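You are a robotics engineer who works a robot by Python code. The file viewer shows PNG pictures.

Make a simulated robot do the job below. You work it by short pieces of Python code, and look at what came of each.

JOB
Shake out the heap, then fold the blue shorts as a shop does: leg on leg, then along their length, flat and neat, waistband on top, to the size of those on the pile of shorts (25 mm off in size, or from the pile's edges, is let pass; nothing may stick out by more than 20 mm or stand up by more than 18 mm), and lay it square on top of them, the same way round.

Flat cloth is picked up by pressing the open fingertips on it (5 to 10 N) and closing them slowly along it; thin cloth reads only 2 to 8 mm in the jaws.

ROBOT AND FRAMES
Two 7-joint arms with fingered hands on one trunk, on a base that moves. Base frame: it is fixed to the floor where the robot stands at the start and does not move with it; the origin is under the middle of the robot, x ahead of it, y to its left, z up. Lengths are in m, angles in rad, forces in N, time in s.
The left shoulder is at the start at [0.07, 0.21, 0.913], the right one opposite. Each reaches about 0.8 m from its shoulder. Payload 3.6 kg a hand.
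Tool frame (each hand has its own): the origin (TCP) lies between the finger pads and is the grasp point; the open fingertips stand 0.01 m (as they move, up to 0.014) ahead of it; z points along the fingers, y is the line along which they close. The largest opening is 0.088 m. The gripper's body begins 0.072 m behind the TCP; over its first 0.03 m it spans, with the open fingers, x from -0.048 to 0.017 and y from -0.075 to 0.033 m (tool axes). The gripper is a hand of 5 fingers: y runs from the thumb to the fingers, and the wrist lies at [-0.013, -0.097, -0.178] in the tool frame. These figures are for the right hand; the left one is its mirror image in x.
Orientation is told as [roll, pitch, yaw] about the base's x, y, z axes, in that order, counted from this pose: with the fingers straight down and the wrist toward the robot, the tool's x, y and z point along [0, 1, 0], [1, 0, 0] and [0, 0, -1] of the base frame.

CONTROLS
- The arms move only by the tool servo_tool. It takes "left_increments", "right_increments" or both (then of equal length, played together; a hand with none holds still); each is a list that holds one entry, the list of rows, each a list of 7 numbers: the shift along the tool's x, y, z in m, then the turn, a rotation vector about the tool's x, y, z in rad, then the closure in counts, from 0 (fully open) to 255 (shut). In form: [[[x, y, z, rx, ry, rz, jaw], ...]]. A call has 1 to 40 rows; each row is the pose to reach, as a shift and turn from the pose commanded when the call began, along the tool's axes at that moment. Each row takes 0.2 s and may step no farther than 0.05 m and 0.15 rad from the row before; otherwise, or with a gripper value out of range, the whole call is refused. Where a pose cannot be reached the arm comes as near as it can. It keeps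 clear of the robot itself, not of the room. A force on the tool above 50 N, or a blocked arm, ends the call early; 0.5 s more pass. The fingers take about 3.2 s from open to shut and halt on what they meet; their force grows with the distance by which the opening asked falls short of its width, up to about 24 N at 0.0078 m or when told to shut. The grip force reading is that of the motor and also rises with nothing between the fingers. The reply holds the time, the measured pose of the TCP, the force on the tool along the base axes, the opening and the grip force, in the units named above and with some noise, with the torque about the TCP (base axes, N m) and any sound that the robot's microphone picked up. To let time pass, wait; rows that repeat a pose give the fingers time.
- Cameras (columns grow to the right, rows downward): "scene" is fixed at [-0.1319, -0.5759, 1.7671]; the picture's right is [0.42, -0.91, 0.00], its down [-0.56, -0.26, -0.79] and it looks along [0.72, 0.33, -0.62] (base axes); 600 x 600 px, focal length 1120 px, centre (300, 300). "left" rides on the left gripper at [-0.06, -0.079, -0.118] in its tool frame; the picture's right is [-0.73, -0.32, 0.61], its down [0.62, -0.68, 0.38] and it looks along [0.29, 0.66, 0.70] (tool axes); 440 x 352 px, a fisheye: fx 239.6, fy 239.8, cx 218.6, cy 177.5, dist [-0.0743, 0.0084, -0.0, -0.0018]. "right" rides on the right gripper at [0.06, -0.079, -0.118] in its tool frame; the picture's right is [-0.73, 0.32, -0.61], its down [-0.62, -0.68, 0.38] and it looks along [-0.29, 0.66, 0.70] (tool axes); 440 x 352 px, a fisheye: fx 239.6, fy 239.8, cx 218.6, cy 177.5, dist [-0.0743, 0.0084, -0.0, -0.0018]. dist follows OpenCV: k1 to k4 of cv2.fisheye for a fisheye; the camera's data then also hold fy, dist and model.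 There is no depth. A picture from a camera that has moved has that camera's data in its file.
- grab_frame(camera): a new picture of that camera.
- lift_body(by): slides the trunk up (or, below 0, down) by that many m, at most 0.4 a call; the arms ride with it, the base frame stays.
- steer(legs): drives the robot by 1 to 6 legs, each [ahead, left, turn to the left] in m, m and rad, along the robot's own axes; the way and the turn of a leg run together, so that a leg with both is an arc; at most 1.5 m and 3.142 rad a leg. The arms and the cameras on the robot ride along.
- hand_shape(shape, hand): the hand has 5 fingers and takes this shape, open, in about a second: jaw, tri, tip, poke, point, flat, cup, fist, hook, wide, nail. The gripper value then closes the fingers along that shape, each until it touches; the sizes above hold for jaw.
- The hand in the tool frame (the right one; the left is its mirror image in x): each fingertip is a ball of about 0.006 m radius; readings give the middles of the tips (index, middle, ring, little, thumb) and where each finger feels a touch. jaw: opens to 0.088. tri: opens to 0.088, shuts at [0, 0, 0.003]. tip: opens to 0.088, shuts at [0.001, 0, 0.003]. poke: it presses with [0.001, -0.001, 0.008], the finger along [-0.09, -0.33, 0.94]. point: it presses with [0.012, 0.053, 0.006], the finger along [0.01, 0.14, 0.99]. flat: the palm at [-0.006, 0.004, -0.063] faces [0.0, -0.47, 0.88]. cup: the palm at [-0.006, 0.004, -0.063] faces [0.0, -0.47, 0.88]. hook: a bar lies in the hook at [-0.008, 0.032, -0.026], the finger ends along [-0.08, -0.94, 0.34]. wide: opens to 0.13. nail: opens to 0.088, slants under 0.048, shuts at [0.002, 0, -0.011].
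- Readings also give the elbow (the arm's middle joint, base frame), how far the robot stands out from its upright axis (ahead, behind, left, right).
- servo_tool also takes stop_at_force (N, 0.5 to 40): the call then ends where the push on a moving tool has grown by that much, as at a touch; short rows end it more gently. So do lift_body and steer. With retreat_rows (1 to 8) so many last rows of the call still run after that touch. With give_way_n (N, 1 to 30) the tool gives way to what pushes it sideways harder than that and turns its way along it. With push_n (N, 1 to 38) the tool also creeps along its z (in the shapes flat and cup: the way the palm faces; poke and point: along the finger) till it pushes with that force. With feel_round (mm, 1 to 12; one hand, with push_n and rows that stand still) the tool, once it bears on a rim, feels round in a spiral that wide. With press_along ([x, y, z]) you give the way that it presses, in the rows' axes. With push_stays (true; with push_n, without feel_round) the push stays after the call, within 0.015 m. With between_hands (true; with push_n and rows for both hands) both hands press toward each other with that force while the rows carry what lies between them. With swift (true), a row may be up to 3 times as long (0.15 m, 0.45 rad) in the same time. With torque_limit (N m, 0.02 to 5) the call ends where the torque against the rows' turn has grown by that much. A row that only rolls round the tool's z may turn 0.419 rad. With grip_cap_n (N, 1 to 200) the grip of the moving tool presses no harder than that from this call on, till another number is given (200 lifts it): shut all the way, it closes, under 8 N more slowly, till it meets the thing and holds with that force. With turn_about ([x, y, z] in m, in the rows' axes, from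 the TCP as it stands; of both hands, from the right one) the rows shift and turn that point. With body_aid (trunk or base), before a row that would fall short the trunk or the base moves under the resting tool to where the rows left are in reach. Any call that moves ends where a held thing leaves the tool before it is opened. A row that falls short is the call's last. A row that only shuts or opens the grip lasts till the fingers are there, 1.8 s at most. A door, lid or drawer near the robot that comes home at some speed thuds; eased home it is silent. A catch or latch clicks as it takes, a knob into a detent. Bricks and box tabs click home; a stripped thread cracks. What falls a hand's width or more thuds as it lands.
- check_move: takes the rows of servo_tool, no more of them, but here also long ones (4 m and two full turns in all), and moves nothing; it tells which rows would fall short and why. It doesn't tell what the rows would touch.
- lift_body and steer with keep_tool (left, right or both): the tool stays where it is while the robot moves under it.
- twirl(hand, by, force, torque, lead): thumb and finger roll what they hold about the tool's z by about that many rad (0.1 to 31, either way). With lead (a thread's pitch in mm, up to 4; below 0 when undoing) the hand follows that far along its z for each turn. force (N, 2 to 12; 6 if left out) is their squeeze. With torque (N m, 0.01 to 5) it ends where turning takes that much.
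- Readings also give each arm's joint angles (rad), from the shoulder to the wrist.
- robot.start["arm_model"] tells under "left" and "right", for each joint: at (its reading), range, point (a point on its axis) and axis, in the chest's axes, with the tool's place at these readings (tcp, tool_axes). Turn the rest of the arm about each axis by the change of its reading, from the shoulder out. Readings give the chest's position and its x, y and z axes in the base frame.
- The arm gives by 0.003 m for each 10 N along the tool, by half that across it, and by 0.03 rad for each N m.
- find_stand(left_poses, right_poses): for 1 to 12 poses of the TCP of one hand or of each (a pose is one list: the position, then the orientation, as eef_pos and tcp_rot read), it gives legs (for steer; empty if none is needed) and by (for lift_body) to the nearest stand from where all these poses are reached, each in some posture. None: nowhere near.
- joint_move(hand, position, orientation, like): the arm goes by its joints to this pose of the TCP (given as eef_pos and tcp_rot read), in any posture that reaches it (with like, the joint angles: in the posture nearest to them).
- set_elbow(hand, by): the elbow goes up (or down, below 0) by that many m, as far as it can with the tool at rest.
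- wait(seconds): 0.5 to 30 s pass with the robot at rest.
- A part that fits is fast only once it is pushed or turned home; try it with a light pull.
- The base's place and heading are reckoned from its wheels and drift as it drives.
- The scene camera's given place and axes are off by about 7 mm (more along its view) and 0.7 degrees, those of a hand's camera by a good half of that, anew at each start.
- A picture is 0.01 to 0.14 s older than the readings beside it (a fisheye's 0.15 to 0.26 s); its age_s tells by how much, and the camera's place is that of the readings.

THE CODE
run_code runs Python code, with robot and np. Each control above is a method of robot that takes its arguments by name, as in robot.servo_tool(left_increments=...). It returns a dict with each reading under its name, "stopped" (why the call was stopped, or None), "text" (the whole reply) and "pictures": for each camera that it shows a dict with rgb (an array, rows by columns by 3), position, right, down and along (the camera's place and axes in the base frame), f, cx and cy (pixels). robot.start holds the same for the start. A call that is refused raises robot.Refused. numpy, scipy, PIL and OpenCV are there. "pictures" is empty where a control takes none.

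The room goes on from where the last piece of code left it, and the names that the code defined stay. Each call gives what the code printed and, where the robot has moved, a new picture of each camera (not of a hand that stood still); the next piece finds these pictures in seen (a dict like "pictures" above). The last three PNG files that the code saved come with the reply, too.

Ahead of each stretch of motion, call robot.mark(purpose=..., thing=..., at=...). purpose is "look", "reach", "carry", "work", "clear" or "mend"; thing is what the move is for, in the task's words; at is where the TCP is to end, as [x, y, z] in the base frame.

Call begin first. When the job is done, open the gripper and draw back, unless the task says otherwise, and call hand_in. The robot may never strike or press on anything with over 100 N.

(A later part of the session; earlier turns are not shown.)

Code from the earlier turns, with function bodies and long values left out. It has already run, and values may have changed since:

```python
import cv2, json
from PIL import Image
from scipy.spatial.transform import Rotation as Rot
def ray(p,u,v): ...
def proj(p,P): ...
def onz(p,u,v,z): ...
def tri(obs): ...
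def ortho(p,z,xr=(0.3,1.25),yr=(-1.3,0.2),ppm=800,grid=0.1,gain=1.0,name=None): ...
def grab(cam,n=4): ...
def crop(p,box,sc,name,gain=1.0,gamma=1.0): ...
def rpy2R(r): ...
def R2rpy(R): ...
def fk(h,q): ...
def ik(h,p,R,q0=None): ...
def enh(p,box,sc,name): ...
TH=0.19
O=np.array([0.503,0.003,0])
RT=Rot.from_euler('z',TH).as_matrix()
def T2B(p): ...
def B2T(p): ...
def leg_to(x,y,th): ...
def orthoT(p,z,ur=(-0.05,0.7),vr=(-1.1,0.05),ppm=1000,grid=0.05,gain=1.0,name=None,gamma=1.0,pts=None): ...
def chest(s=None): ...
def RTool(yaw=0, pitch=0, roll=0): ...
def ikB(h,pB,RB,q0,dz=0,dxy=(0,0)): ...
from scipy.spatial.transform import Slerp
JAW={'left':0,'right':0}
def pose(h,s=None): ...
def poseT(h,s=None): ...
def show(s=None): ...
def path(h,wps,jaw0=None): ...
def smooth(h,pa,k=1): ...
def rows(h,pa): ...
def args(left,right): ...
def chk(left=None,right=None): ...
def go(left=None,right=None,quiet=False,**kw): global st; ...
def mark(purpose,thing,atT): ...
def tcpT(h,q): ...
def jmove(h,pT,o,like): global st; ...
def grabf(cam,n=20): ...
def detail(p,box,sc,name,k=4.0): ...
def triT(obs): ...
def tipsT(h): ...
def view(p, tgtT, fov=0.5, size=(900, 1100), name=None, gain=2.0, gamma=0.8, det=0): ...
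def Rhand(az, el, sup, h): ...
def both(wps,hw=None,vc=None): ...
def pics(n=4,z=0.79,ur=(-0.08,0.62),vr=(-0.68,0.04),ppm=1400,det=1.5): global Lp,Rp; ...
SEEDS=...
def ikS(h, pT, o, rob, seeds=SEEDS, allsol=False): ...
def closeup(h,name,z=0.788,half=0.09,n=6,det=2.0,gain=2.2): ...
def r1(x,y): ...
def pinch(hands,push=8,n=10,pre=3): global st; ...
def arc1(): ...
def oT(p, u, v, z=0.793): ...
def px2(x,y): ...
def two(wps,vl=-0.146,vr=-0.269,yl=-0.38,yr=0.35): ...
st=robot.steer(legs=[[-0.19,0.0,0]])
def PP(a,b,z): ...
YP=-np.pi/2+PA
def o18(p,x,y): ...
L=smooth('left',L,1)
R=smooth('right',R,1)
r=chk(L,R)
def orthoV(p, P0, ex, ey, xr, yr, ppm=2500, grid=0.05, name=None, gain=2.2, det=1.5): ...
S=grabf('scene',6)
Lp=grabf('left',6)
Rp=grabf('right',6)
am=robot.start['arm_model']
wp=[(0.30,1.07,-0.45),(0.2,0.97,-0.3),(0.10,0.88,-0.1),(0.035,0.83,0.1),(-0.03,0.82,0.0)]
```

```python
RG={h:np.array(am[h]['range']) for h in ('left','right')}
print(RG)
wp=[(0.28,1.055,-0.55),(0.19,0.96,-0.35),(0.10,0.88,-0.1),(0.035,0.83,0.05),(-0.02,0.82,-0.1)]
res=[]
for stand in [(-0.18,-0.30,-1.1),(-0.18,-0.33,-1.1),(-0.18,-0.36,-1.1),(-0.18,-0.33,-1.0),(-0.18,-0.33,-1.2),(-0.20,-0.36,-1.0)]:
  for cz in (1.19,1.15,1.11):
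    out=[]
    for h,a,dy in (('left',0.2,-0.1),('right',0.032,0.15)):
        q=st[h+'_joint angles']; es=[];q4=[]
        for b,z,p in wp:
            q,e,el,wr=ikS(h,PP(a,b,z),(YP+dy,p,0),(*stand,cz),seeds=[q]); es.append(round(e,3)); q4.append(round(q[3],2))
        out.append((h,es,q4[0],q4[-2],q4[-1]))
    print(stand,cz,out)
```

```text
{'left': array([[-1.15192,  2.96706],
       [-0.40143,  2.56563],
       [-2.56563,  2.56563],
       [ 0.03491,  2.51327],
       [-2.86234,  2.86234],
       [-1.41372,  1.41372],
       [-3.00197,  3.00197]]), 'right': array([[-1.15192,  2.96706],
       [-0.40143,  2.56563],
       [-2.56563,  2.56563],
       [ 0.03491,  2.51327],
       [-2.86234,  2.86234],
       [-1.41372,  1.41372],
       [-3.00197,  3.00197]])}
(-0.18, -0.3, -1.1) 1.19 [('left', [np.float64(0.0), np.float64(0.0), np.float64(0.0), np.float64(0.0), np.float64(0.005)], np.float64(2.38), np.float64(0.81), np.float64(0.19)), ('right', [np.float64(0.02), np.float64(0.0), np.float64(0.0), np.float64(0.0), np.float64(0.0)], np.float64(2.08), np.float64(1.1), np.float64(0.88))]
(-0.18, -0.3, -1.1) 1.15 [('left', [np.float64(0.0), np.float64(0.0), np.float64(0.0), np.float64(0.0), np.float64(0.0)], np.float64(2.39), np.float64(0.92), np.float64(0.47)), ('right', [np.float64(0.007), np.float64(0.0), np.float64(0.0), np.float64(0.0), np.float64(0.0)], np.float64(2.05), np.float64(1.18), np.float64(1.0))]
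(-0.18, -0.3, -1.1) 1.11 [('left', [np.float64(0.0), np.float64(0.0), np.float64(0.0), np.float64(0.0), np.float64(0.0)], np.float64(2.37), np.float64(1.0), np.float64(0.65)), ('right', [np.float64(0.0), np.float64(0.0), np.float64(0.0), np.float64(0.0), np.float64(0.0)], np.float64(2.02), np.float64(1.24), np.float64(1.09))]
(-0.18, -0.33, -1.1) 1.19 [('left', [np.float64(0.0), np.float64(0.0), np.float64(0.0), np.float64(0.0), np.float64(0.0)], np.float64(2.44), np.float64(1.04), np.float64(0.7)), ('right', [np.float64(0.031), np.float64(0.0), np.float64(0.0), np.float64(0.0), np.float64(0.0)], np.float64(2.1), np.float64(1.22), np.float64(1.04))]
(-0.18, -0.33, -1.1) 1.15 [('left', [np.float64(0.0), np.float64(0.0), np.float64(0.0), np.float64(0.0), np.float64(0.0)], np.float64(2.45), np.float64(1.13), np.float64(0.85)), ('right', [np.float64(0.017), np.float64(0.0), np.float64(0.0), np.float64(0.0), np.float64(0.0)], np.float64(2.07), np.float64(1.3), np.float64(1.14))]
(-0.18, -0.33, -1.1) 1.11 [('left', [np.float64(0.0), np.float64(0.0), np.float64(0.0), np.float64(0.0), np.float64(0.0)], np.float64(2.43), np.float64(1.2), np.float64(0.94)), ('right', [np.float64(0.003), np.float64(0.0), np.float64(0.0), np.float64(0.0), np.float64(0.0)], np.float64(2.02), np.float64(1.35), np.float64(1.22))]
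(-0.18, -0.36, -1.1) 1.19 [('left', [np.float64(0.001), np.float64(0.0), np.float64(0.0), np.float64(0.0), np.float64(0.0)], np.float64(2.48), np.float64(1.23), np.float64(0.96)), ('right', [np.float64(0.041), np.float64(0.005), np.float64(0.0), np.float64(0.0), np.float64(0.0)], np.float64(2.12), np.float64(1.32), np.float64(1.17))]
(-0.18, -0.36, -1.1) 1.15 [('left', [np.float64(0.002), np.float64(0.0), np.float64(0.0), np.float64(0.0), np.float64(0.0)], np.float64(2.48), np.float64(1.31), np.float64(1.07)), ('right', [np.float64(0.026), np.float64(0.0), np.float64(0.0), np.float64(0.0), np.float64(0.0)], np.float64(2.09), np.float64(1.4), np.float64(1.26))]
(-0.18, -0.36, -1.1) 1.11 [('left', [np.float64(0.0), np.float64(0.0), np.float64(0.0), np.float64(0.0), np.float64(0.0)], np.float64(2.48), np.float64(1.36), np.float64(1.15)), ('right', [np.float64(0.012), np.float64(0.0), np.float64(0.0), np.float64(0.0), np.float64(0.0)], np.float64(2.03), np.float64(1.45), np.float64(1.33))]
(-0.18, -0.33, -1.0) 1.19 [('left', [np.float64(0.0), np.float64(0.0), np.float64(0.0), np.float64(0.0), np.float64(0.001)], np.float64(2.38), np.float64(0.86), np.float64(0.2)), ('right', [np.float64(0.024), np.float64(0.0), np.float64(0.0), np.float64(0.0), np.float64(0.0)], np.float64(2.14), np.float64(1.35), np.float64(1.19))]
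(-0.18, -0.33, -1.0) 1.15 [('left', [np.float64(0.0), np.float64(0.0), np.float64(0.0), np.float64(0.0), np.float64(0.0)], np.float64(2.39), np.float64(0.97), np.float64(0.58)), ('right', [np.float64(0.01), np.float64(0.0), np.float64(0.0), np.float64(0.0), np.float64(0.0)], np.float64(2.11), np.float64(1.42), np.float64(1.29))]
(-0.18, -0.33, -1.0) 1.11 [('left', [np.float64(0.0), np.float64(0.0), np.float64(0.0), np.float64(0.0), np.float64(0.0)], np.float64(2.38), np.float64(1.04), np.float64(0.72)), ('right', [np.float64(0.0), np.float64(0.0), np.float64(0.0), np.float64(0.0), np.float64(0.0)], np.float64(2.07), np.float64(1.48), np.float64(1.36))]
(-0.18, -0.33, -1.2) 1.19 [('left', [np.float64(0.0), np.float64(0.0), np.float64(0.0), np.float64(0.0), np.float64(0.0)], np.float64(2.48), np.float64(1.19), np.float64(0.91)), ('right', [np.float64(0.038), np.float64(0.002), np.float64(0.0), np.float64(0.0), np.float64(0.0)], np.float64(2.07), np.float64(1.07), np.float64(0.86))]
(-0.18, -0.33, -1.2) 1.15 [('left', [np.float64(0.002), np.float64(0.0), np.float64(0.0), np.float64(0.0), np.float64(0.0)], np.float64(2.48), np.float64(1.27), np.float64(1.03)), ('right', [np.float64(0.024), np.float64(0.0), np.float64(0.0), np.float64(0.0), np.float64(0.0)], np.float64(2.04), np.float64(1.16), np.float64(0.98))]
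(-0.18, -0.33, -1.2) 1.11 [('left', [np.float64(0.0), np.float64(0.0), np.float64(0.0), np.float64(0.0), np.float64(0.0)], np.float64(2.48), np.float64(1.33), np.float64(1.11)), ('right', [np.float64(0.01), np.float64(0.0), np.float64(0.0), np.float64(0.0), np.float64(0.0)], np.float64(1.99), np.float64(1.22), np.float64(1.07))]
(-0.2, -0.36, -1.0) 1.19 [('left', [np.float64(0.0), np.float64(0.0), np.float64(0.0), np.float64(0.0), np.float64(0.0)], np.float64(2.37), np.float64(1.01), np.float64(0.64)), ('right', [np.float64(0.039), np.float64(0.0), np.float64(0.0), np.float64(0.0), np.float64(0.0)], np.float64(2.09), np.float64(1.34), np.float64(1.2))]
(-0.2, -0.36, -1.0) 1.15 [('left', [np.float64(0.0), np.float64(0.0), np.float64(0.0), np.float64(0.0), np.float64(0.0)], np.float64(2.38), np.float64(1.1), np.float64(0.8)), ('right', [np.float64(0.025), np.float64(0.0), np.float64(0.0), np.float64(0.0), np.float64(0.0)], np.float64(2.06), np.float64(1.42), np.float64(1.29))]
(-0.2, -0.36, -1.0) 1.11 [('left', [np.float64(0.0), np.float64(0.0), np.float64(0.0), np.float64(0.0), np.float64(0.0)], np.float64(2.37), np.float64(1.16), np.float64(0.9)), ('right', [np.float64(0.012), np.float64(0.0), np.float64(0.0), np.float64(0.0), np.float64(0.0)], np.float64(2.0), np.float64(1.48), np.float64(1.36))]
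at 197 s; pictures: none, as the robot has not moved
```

```python
tb=T2B([-0.18,-0.29,0])
leg=leg_to(tb[0],tb[1],TH-1.1); print(leg)
mark('carry','blue shorts',[0.10,-0.72,1.09])
st=robot.steer(legs=[leg]); show()
print(st['robot x, y, heading'],B2T([*st['robot x, y, heading'][:2],0]))
```

```text
[0.2776953785071774, 0.00531341459353111, -1.102]
t 200.8 stopped None
left T [ 0.0975 -0.7339  1.0905] ypr [-1.218 -0.462 -0.002] F [-0.5 -1.  -2.2] open 0.0089 gf 24.1 q [1.838, 0.635, -1.787, 2.258, 0.574, -1.414, 1.693]
right T [-0.0561 -0.8061  1.0911] ypr [-0.918 -0.471  0.005] F [ 1.6  0.9 -1.6] open 0.0056 gf 23.7 q [1.473, 0.955, -1.405, 2.354, 0.529, -1.285, 1.312]
[0.3883, -0.3179, -0.919] [-0.17324071 -0.29346304  0.        ]
at 201 s; pictures: scene, right, left
```

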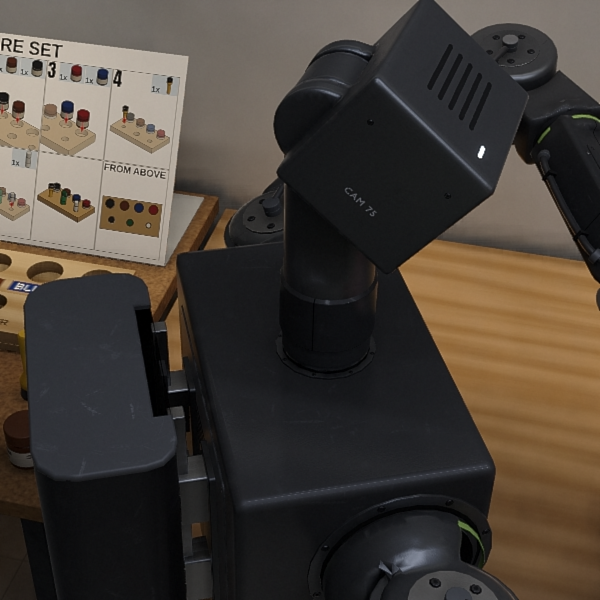

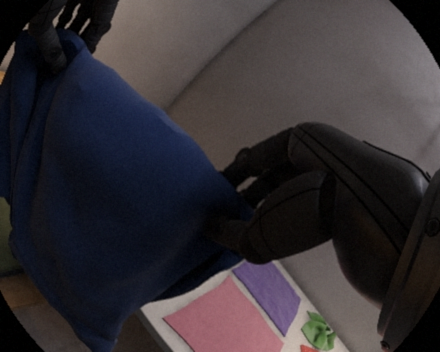

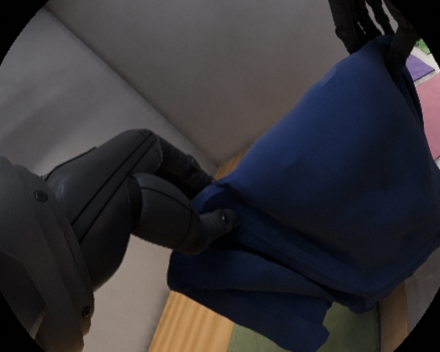

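```python
PILE=np.array([[0.048,-0.628],[0.237,-0.613],[0.245,-0.675],[0.345,-0.675],[0.338,-0.870],[0.075,-0.893]])
def pics2(z=0.808,ur=(-0.08,0.45),vr=(-1.0,-0.5),ppm=1900,det=1.5,n=5,gain=1.9,pts=PILE,names=('a.png','b.png'),grid=0.05):
    global Lp,Rp
    Lp=grabf('left',n); Rp=grabf('right',n)
    for p,nm in ((Lp,names[0]),(Rp,names[1])):
        q=dict(p); a=p['f32']; g=np.log(a.mean(2)+3); dd=g-cv2.GaussianBlur(g,(0,0),3)
        q['rgb']=np.clip(a*np.exp(np.clip(det*dd,-0.35,0.35))[...,None]*gain,0,255).astype(np.uint8)
        orthoT(q,z,ur=ur,vr=vr,ppm=ppm,name=nm,pts=pts,grid=grid)
pics2()
```

```text
at 203 s; pictures: a.png, b.png
```

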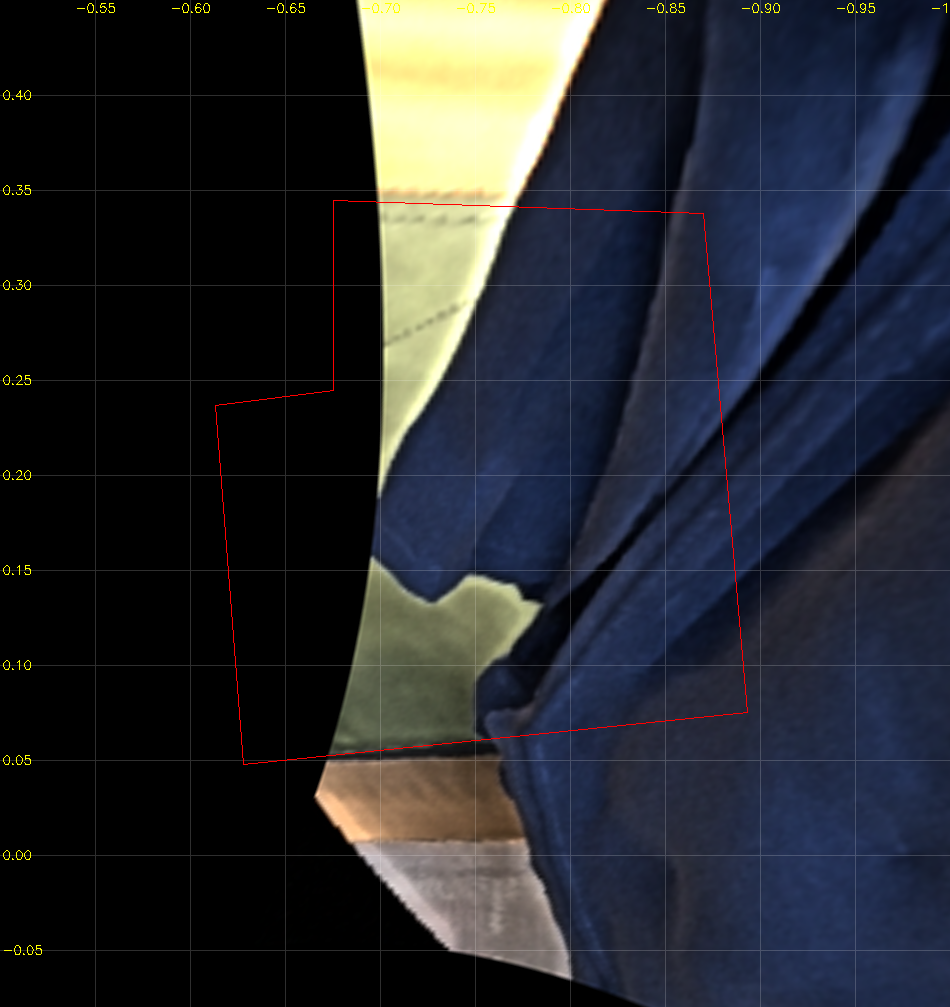

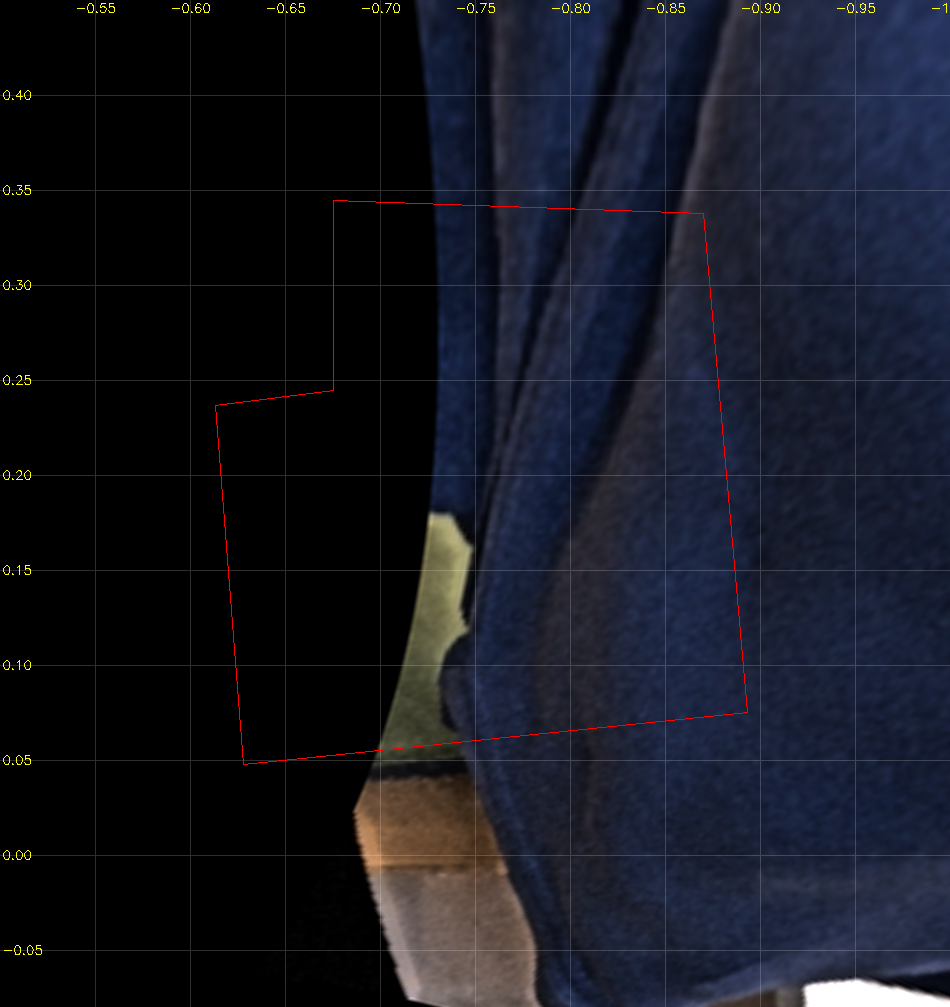

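```python
def twoP(wps,aL=0.200,aR=0.032,k=1):
    # wps: (b,z,pitch,yawL,yawR,n)
    return (smooth('left',path('left',[(PP(aL,b,z),(YP+yl,p,0),None,n) for b,z,p,yl,yr,n in wps]),k),
            smooth('right',path('right',[(PP(aR,b,z),(YP+yr,p,0),None,n) for b,z,p,yl,yr,n in wps]),k))
W=[(0.275,1.07,-0.55,-0.1,0.2,12),(0.255,1.03,-0.48,-0.1,0.2,3),(0.225,0.995,-0.4,-0.1,0.2,3),(0.16,0.935,-0.25,-0.1,0.17,4),(0.09,0.875,-0.05,-0.1,0.13,4),(0.035,0.84,0.15,-0.1,0.1,4)]
L,R=twoP(W)
r=chk(L,R)
rob=B2T(st['chest position']); print(rob)
for cz in (1.19,1.16,1.13,1.10,1.07):
    out=[]
    for h,a,i in (('left',0.2,3),('right',0.032,4)):
        q=st[h+'_joint angles']; es=[];q4=[]
        for w in W+[(-0.03,0.83,0.0,-0.1,0.1,3)]:
            q,e,el,wr=ikS(h,PP(a,w[0],w[1]),(YP+w[i],w[2],0),(rob[0],rob[1],-1.111,cz),seeds=[q]); es.append(float(round(e,3))); q4.append(float(round(q[3],2)))
        out.append((h,es,q4[0],q4[-2],q4[-1]))
    print(cz,out)
```

```text
right hand would fall short: row 11, 12, 13, 14, 15, 16, 17, 18 (row 11: the arm would meet the robot's body; short by 0.019 m and 0.035 rad; another posture of the arm reaches the last pose; with body_aid the robot looks for a place from which the rows are in reach)
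left fingertips at the last pose, as now bent (base frame): [[0.922, -0.786, 0.834], [0.934, -0.782, 0.836], [0.948, -0.776, 0.839], [0.961, -0.776, 0.849], [0.92, -0.77, 0.84]]
right fingertips at the last pose, as now bent (base frame): [[0.776, -0.823, 0.834], [0.757, -0.829, 0.834], [0.743, -0.831, 0.839], [0.731, -0.836, 0.849], [0.762, -0.811, 0.84]]
[-0.17594881 -0.29589537  1.1914    ]
1.19 [('left', [0.0, 0.0, 0.0, 0.0, 0.0, 0.0, 0.019], 2.38, 0.68, 0.19), ('right', [0.008, 0.004, 0.0, 0.0, 0.0, 0.0, 0.0], 2.09, 1.0, 0.68)]
1.16 [('left', [0.0, 0.0, 0.0, 0.0, 0.0, 0.0, 0.012], 2.39, 0.78, 0.19), ('right', [0.0, 0.0, 0.0, 0.0, 0.0, 0.0, 0.0], 2.07, 1.07, 0.79)]
1.13 [('left', [0.0, 0.0, 0.0, 0.0, 0.0, 0.0, 0.007], 2.37, 0.84, 0.19), ('right', [0.0, 0.0, 0.0, 0.0, 0.0, 0.0, 0.0], 2.07, 1.11, 0.87)]
1.1 [('left', [0.0, 0.0, 0.0, 0.0, 0.0, 0.0, 0.002], 2.35, 0.89, 0.2), ('right', [0.0, 0.0, 0.0, 0.0, 0.0, 0.0, 0.0], 2.05, 1.15, 0.92)]
1.07 [('left', [0.0, 0.0, 0.0, 0.0, 0.0, 0.0, 0.0], 2.32, 0.91, 0.29), ('right', [0.0, 0.0, 0.0, 0.0, 0.0, 0.0, 0.0], 2.02, 1.17, 0.96)]
at 203 s; pictures: scene
```

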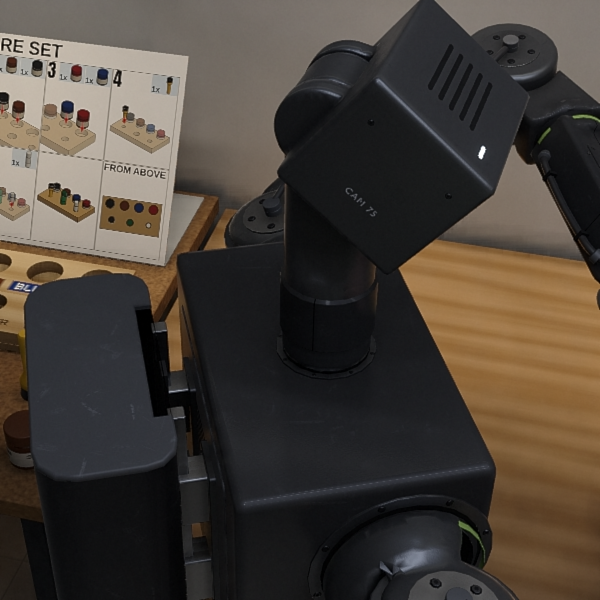

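```python
for yr,p0 in ((0.35,-0.55),(0.45,-0.55),(0.55,-0.55),(0.45,-0.7),(0.45,-0.45)):
    W=[(0.275,1.07,p0,-0.1,yr,12),(0.255,1.03,p0+0.07,-0.1,yr,3),(0.225,0.995,p0+0.15,-0.1,yr-0.05,3),(0.16,0.935,-0.25,-0.1,yr-0.15,4),(0.09,0.875,-0.05,-0.1,0.15,4),(0.035,0.84,0.15,-0.1,0.1,4)]
    L,R=twoP(W)
    r=robot.check_move(**args(L,R)); print(yr,p0,r['text'].split('\n')[0][:250])
```

```text
0.35 -0.55 right hand would fall short: row 12, 13, 14, 15, 16 (row 12: the arm would meet the robot's body; short by 0.013 m and 0.017 rad; another posture of the arm reaches the last pose; with body_aid the robot looks for a place from which the rows are in r
0.45 -0.55 every row is in reach
0.55 -0.55 every row is in reach
0.45 -0.7 right hand would fall short: row 10, 11, 12, 13, 14, 15, 16, 17, 18, 19 (row 10: the arm would meet the robot's body; short by 0.005 m and 0.0 rad; another posture of the arm reaches the last pose; with body_aid the robot looks for a place from which
0.45 -0.45 every row is in reach
at 203 s; pictures: scene
```

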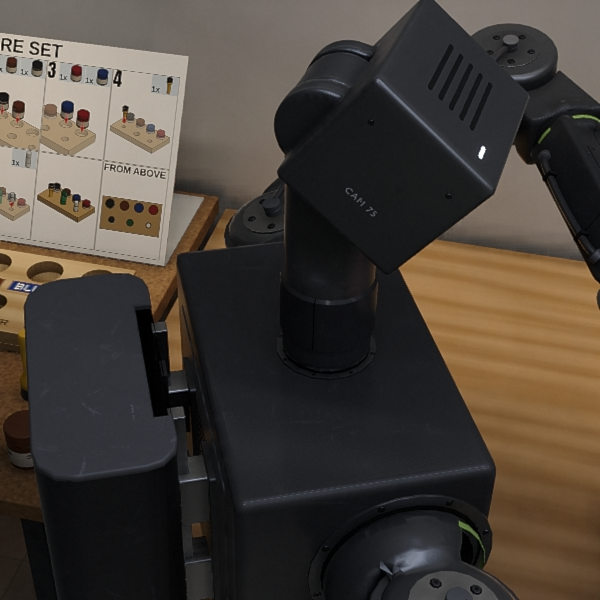

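```python
for yr in (0.36,0.40,0.45):
    W=[(0.272,1.07,-0.45,-0.1,yr,14),(0.255,1.03,-0.40,-0.1,yr,3),(0.225,0.995,-0.33,-0.1,yr-0.05,3),(0.16,0.935,-0.2,-0.1,yr-0.15,4),(0.09,0.875,-0.03,-0.1,0.15,4),(0.035,0.84,0.15,-0.1,0.1,4)]
    L,R=twoP(W)
    r=robot.check_move(**args(L,R)); print(yr,r['text'].split('\n')[0][:200])
    if 'every row' in r['text']: break
YR=yr
# ease in and out along the first stretch
def ease(h,pT,o,n,jaw=None):
    p,R0_=pose(h); p1=T2B(pT); R1=RTool(*o); sl=Slerp([0,1],Rot.from_matrix([R0_,R1])); j=JAW[h]; j1=j if jaw is None else jaw
    A=0.5-0.5*np.cos(np.pi*np.arange(1,n+1)/n)
    return [(p+(p1-p)*a,sl(min(a,1)).as_matrix(),j+(j1-j)*a) for a in A]
L=ease('left',PP(0.2,0.272,1.07),(YP-0.1,-0.45,0),15); R=ease('right',PP(0.032,0.272,1.07),(YP+YR,-0.45,0),15)
r=chk(L,R)
if 'every row' in r['text']:
    mark('carry','blue shorts',PP(0.2,0.272,1.07))
    go(L,R)
    pics2(vr=(-0.98,-0.48))
```

```text
0.36 every row is in reach
every row is in reach
left fingertips at the last pose, as now bent (base frame): [[0.86, -0.558, 1.072], [0.871, -0.553, 1.073], [0.885, -0.547, 1.073], [0.898, -0.54, 1.082], [0.857, -0.541, 1.068]]
right fingertips at the last pose, as now bent (base frame): [[0.716, -0.591, 1.071], [0.699, -0.602, 1.071], [0.685, -0.606, 1.073], [0.671, -0.609, 1.081], [0.699, -0.583, 1.066]]
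t 207.5 stopped None
left T [ 0.2491 -0.6042  1.0691] ypr [-1.59  -0.452 -0.004] F [-0.6 -0.5 -2.4] open 0.0089 gf 23.9 q [2.005, 1.567, -2.021, 2.361, 1.005, -0.55, 0.634]
right T [ 0.0818 -0.6165  1.0696] ypr [-1.134 -0.447 -0.003] F [ 1.4  0.3 -1.9] open 0.0052 gf 23.5 q [2.405, -0.215, -2.025, 2.157, 1.15, -1.41, 2.477]
  > left joints allow a turn about the tool's z of: [0.0, -1.047]
  > right joints allow a turn about the tool's z of: [0.0, -2.967]
at 208 s; pictures: scene, right, left, a.png, b.png
```

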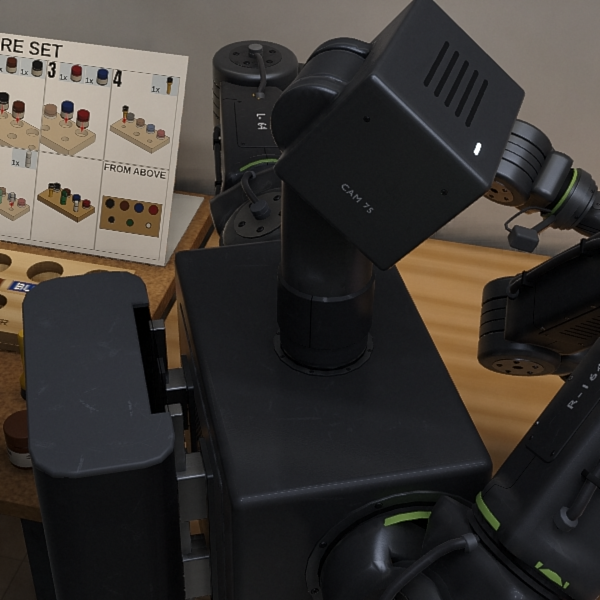

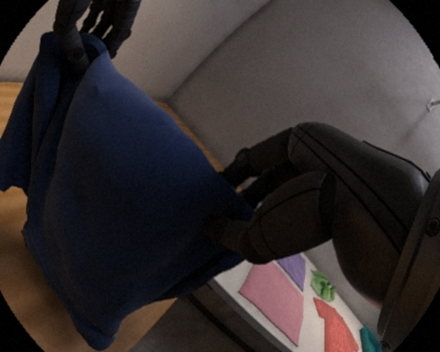

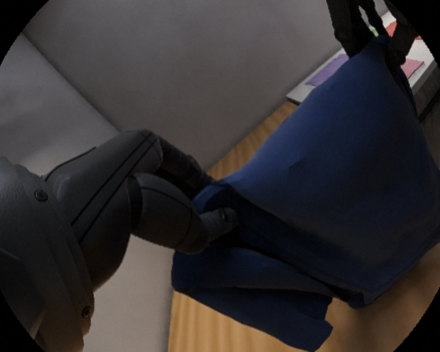

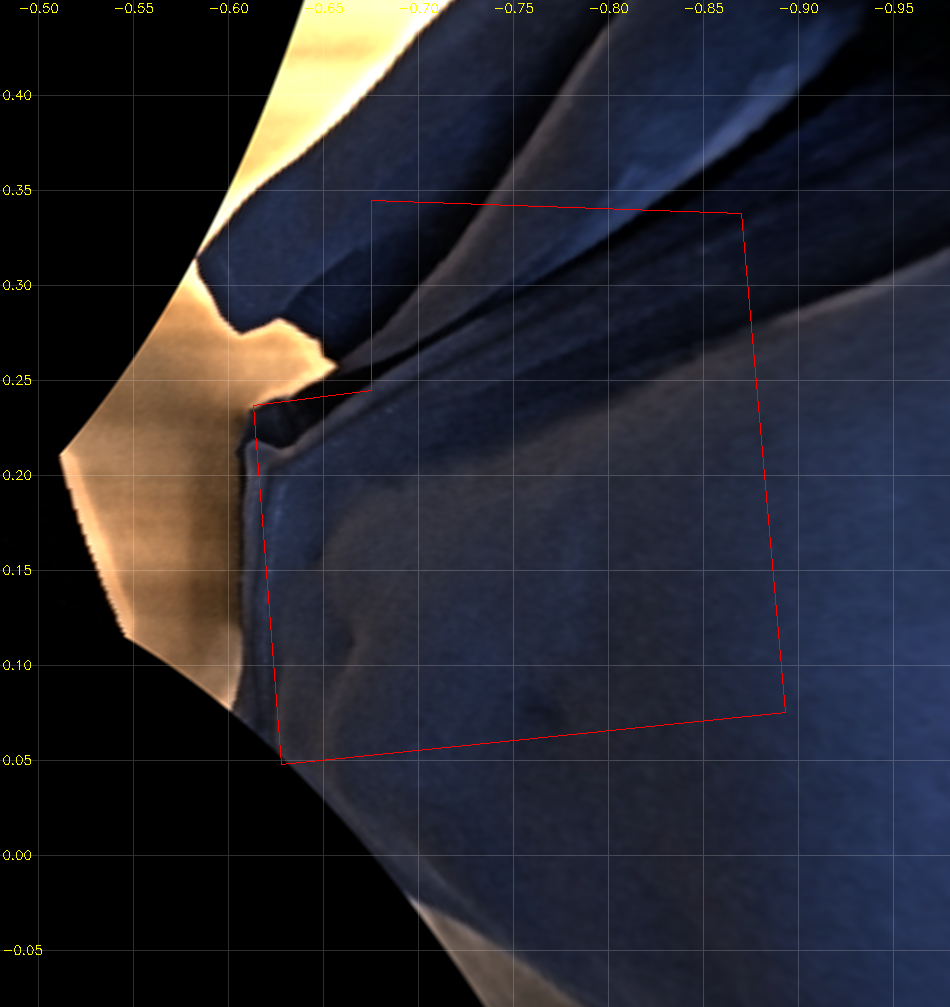

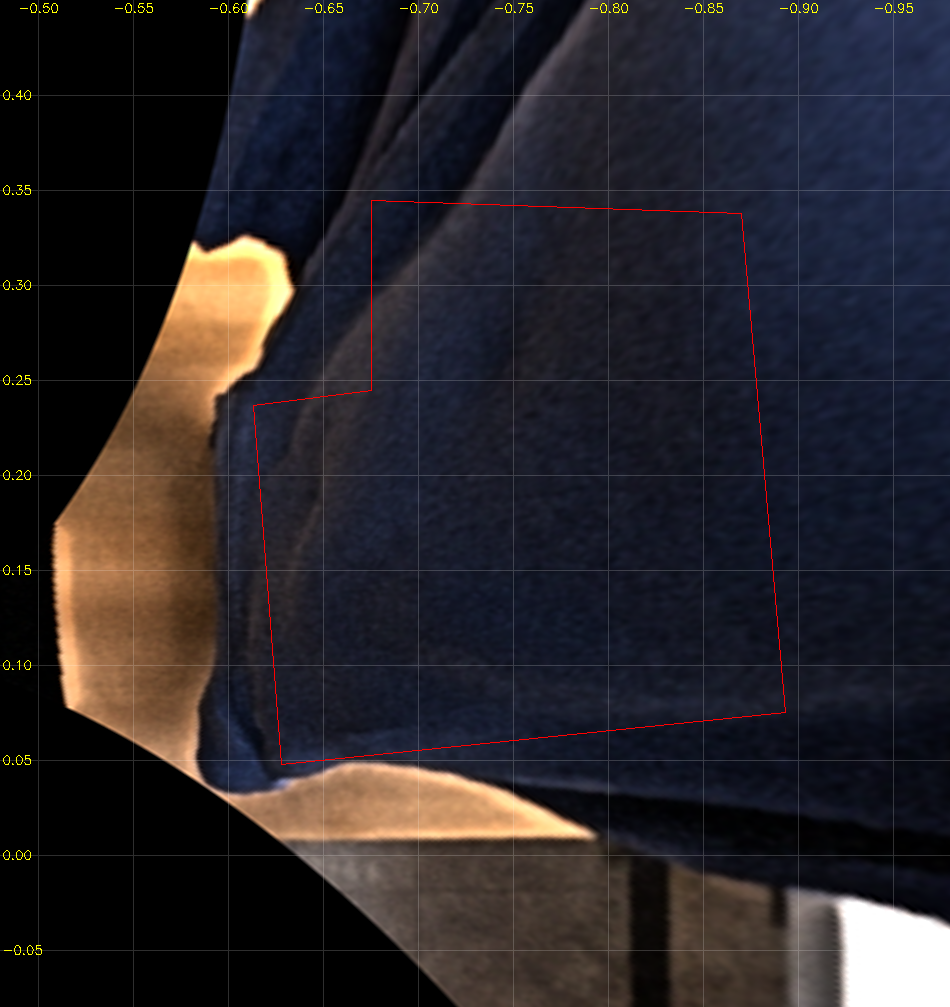

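```python
yr=0.36
W=[(0.256,1.03,-0.40,-0.1,yr,4),(0.225,0.995,-0.33,-0.1,yr-0.03,3),(0.16,0.935,-0.2,-0.1,yr-0.12,5),(0.085,0.872,-0.02,-0.1,0.15,6)]
L,R=twoP(W)
r=chk(L,R)
if 'every row' in r['text']:
    mark('carry','blue shorts',PP(0.2,0.085,0.872))
    go(L,R)
    pics2(vr=(-1.02,-0.55))
```

```text
every row is in reach
left fingertips at the last pose, as now bent (base frame): [[0.91, -0.738, 0.869], [0.92, -0.732, 0.871], [0.935, -0.727, 0.873], [0.947, -0.725, 0.883], [0.905, -0.721, 0.872]]
right fingertips at the last pose, as now bent (base frame): [[0.764, -0.775, 0.869], [0.745, -0.782, 0.869], [0.731, -0.784, 0.872], [0.718, -0.787, 0.882], [0.749, -0.763, 0.871]]
t 212.1 stopped None
left T [ 0.2623 -0.7909  0.8725] ypr [-1.604 -0.021  0.   ] F [-1.1  0.3  0.2] open 0.0089 gf 24.0 q [1.602, 0.623, -2.105, 1.34, 1.454, -0.429, 0.389]
right T [ 0.0958 -0.804   0.8727] ypr [-1.342 -0.028  0.002] F [1.  0.8 0.3] open 0.0041 gf 24.4 q [1.63, 0.073, -2.126, 1.431, 0.962, -1.136, 1.899]
  > left joints allow a turn about the tool's z of: [0.0, 0.0]
  > right joints allow a turn about the tool's z of: [1.047, -1.047]
at 212 s; pictures: scene, right, left, a.png, b.png
```

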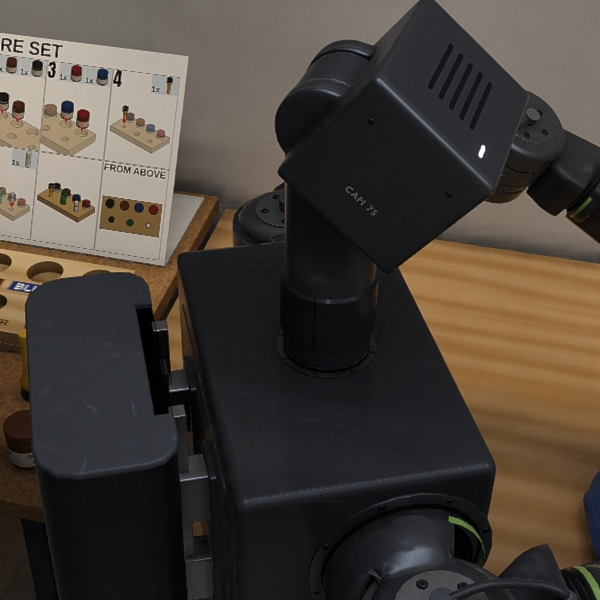

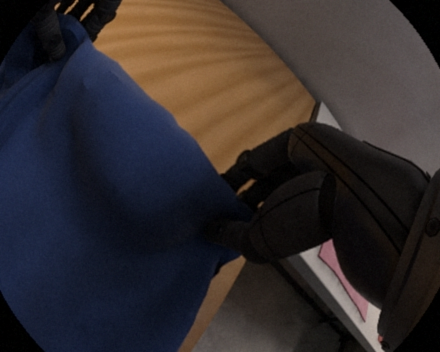

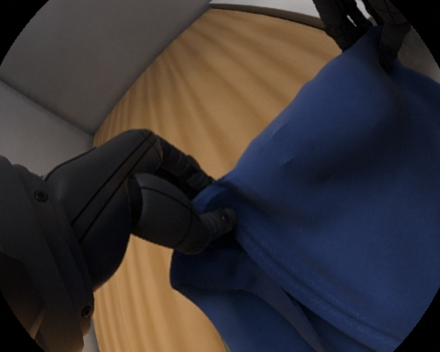

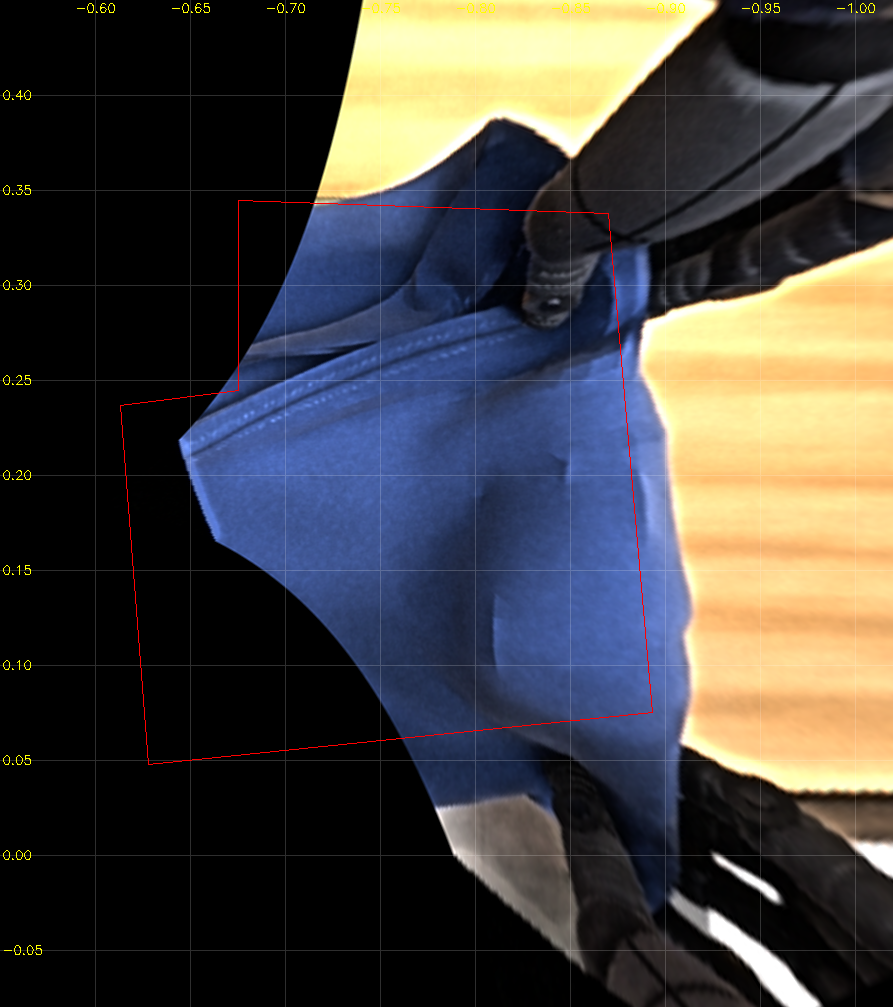

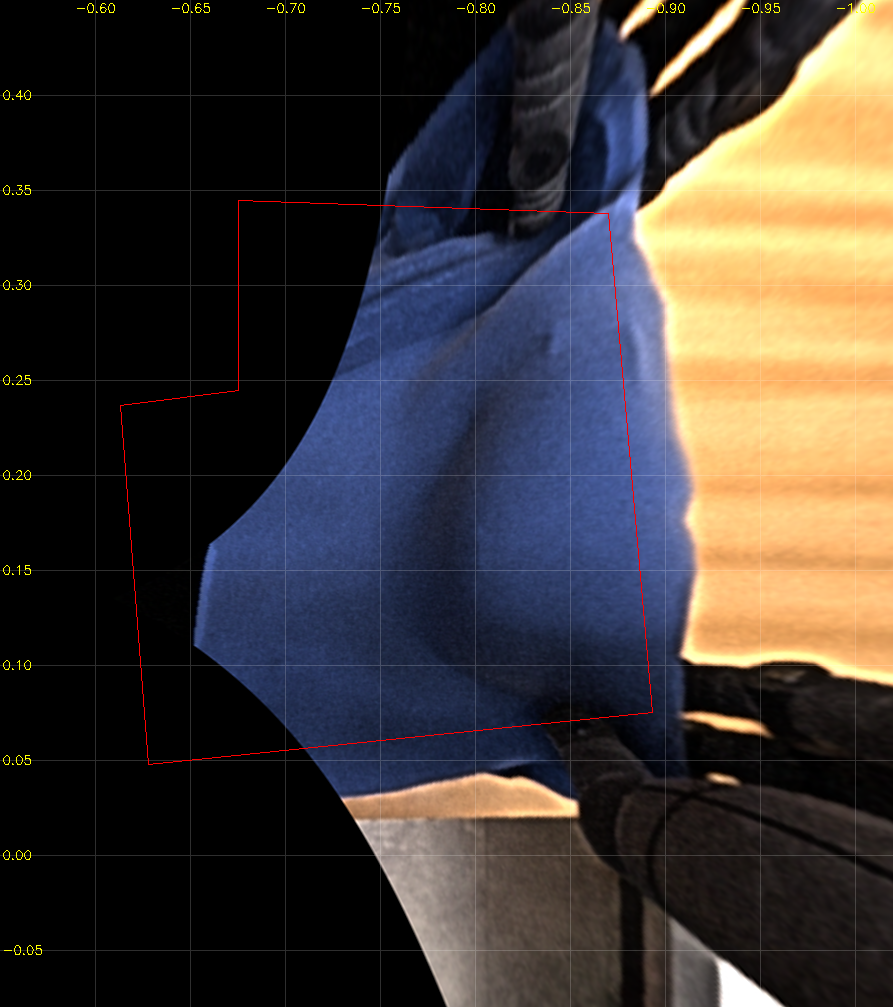

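```python
W=[(0.055,0.85,0.06,-0.1,0.12,3),(0.034,0.837,0.12,-0.1,0.1,3)]
L,R=twoP(W,aL=0.201,aR=0.037)
r=chk(L,R)
if 'every row' in r['text']:
    mark('carry','blue shorts',PP(0.201,0.034,0.837))
    go(L,R)
    pics2(vr=(-1.02,-0.55),z=0.815)
    Lq,Rq=Lp,Rp
```

```text
every row is in reach
left fingertips at the last pose, as now bent (base frame): [[0.924, -0.785, 0.831], [0.936, -0.78, 0.834], [0.95, -0.774, 0.836], [0.963, -0.774, 0.846], [0.921, -0.769, 0.837]]
right fingertips at the last pose, as now bent (base frame): [[0.773, -0.824, 0.831], [0.761, -0.826, 0.832], [0.747, -0.829, 0.837], [0.735, -0.832, 0.846], [0.766, -0.809, 0.835]]
t 215.0 stopped None
left T [ 0.2691 -0.8407  0.8368] ypr [-1.591  0.119  0.009] F [-0.7  1.2  1.1] open 0.0089 gf 23.7 q [1.405, 0.33, -1.92, 0.75, 1.805, -0.654, -0.098]
right T [ 0.1041 -0.8526  0.8368] ypr [-1.399  0.122  0.002] F [0.9 1.  0.6] open 0.0026 gf 23.8 q [1.456, 0.026, -2.002, 1.005, 1.126, -1.047, 1.536]
  > left joints allow a turn about the tool's z of: [0.175, -1.222]
  > right joints allow a turn about the tool's z of: [0.524, -1.571]
at 215 s; pictures: scene, right, left, a.png, b.png
```

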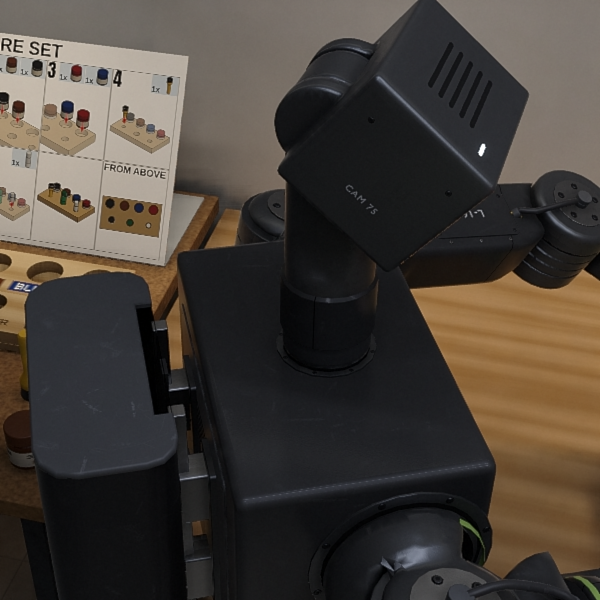

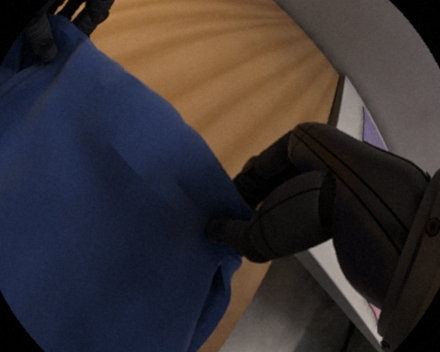

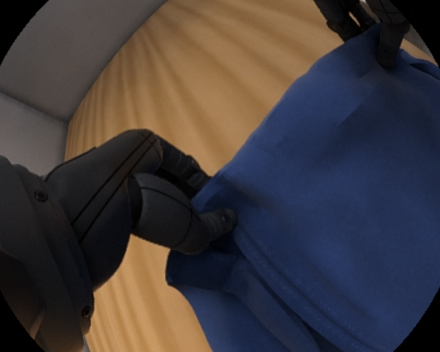

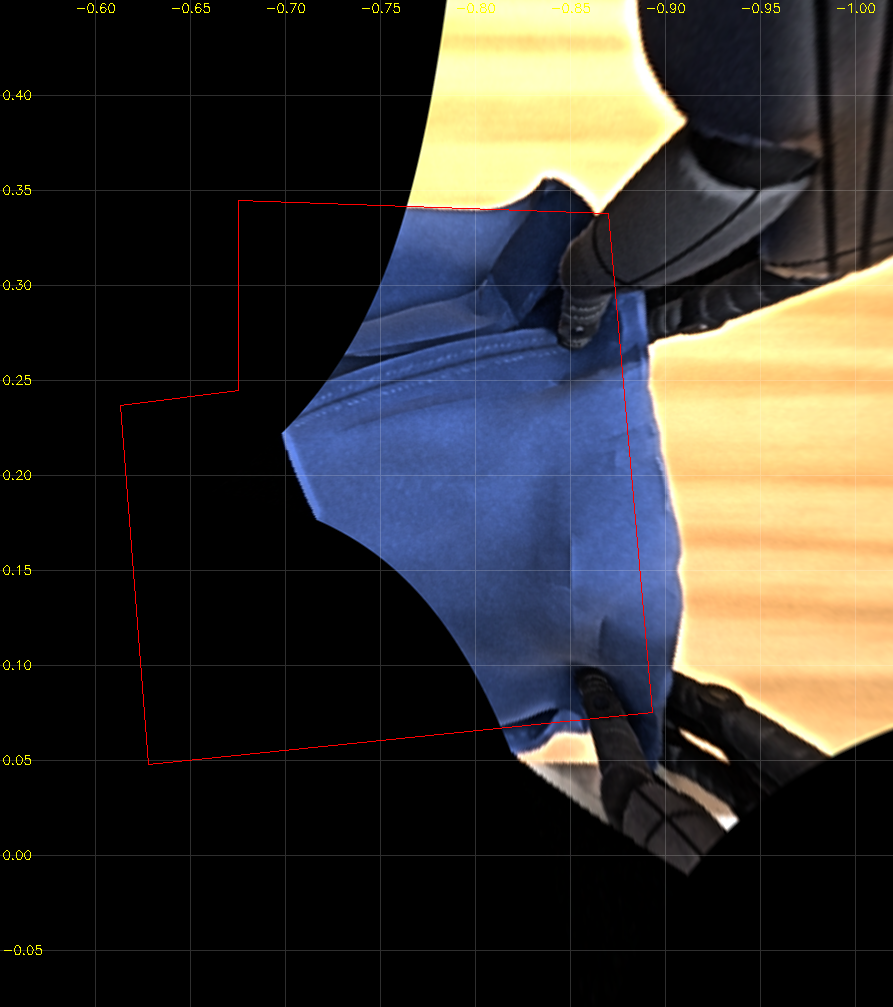

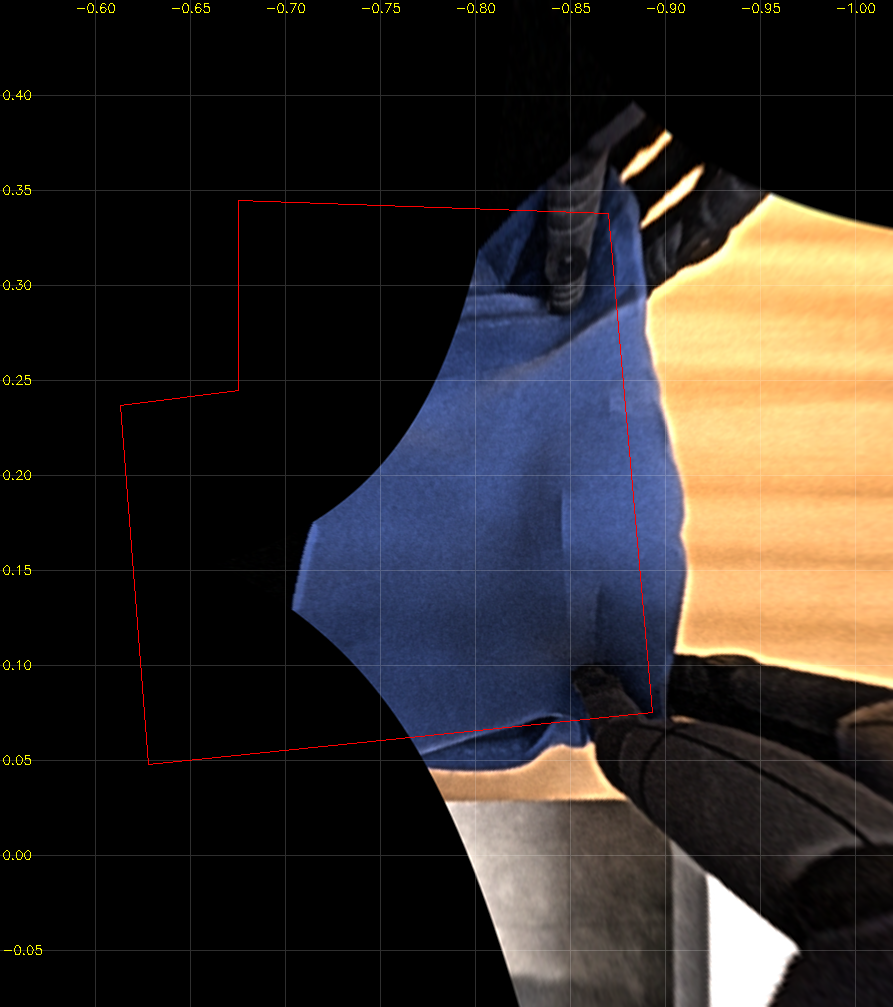

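```python
L=path('left',[(PP(0.205,0.033,0.836),(YP-0.1,0.10,0),255,2),(PP(0.204,0.006,0.836),(YP-0.1,-0.05,0),100,9),(None,None,100,1)])
R=path('right',[(PP(0.042,0.033,0.835),(YP+0.1,0.10,0),255,2),(PP(0.044,0.004,0.835),(YP+0.1,-0.05,0),100,9),(None,None,100,1)])
r=chk(L,R)
if 'every row' in r['text']:
    mark('clear','blue shorts',PP(0.204,0.006,0.836))
    go(L,R)
    view(grabf('left',4),PP(0.2,0.02,0.83),fov=0.6,name='a.png',det=1.0);view(grabf('right',4),PP(0.06,0.02,0.83),fov=0.6,name='b.png',det=1.0)
```

```text
every row is in reach
left fingertips at the last pose, as now bent (base frame): [[0.934, -0.813, 0.833], [0.945, -0.807, 0.834], [0.959, -0.801, 0.836], [0.972, -0.8, 0.846], [0.93, -0.796, 0.836]]
right fingertips at the last pose, as now bent (base frame): [[0.789, -0.852, 0.831], [0.777, -0.854, 0.832], [0.762, -0.856, 0.836], [0.749, -0.859, 0.845], [0.781, -0.837, 0.832]]
t 222.7 stopped None
left T [ 0.2733 -0.8683  0.8358] ypr [-1.593 -0.045 -0.007] F [ 0.5 -0.3  0.4] open 0.0522 gf 0.1 q [1.333, 0.316, -1.81, 0.67, 1.84, -0.515, -0.232]
right T [ 0.1141 -0.883   0.8342] ypr [-1.399 -0.044  0.   ] F [0.1 0.6 0.6] open 0.0555 gf 0.1 q [1.429, -0.024, -2.054, 0.918, 0.963, -0.998, 1.63]
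  > left joints allow a turn about the tool's z of: [0.0, 0.0]
  > right joints allow a turn about the tool's z of: [0.524, -0.698]
at 223 s; pictures: scene, right, left, a.png, b.png
```

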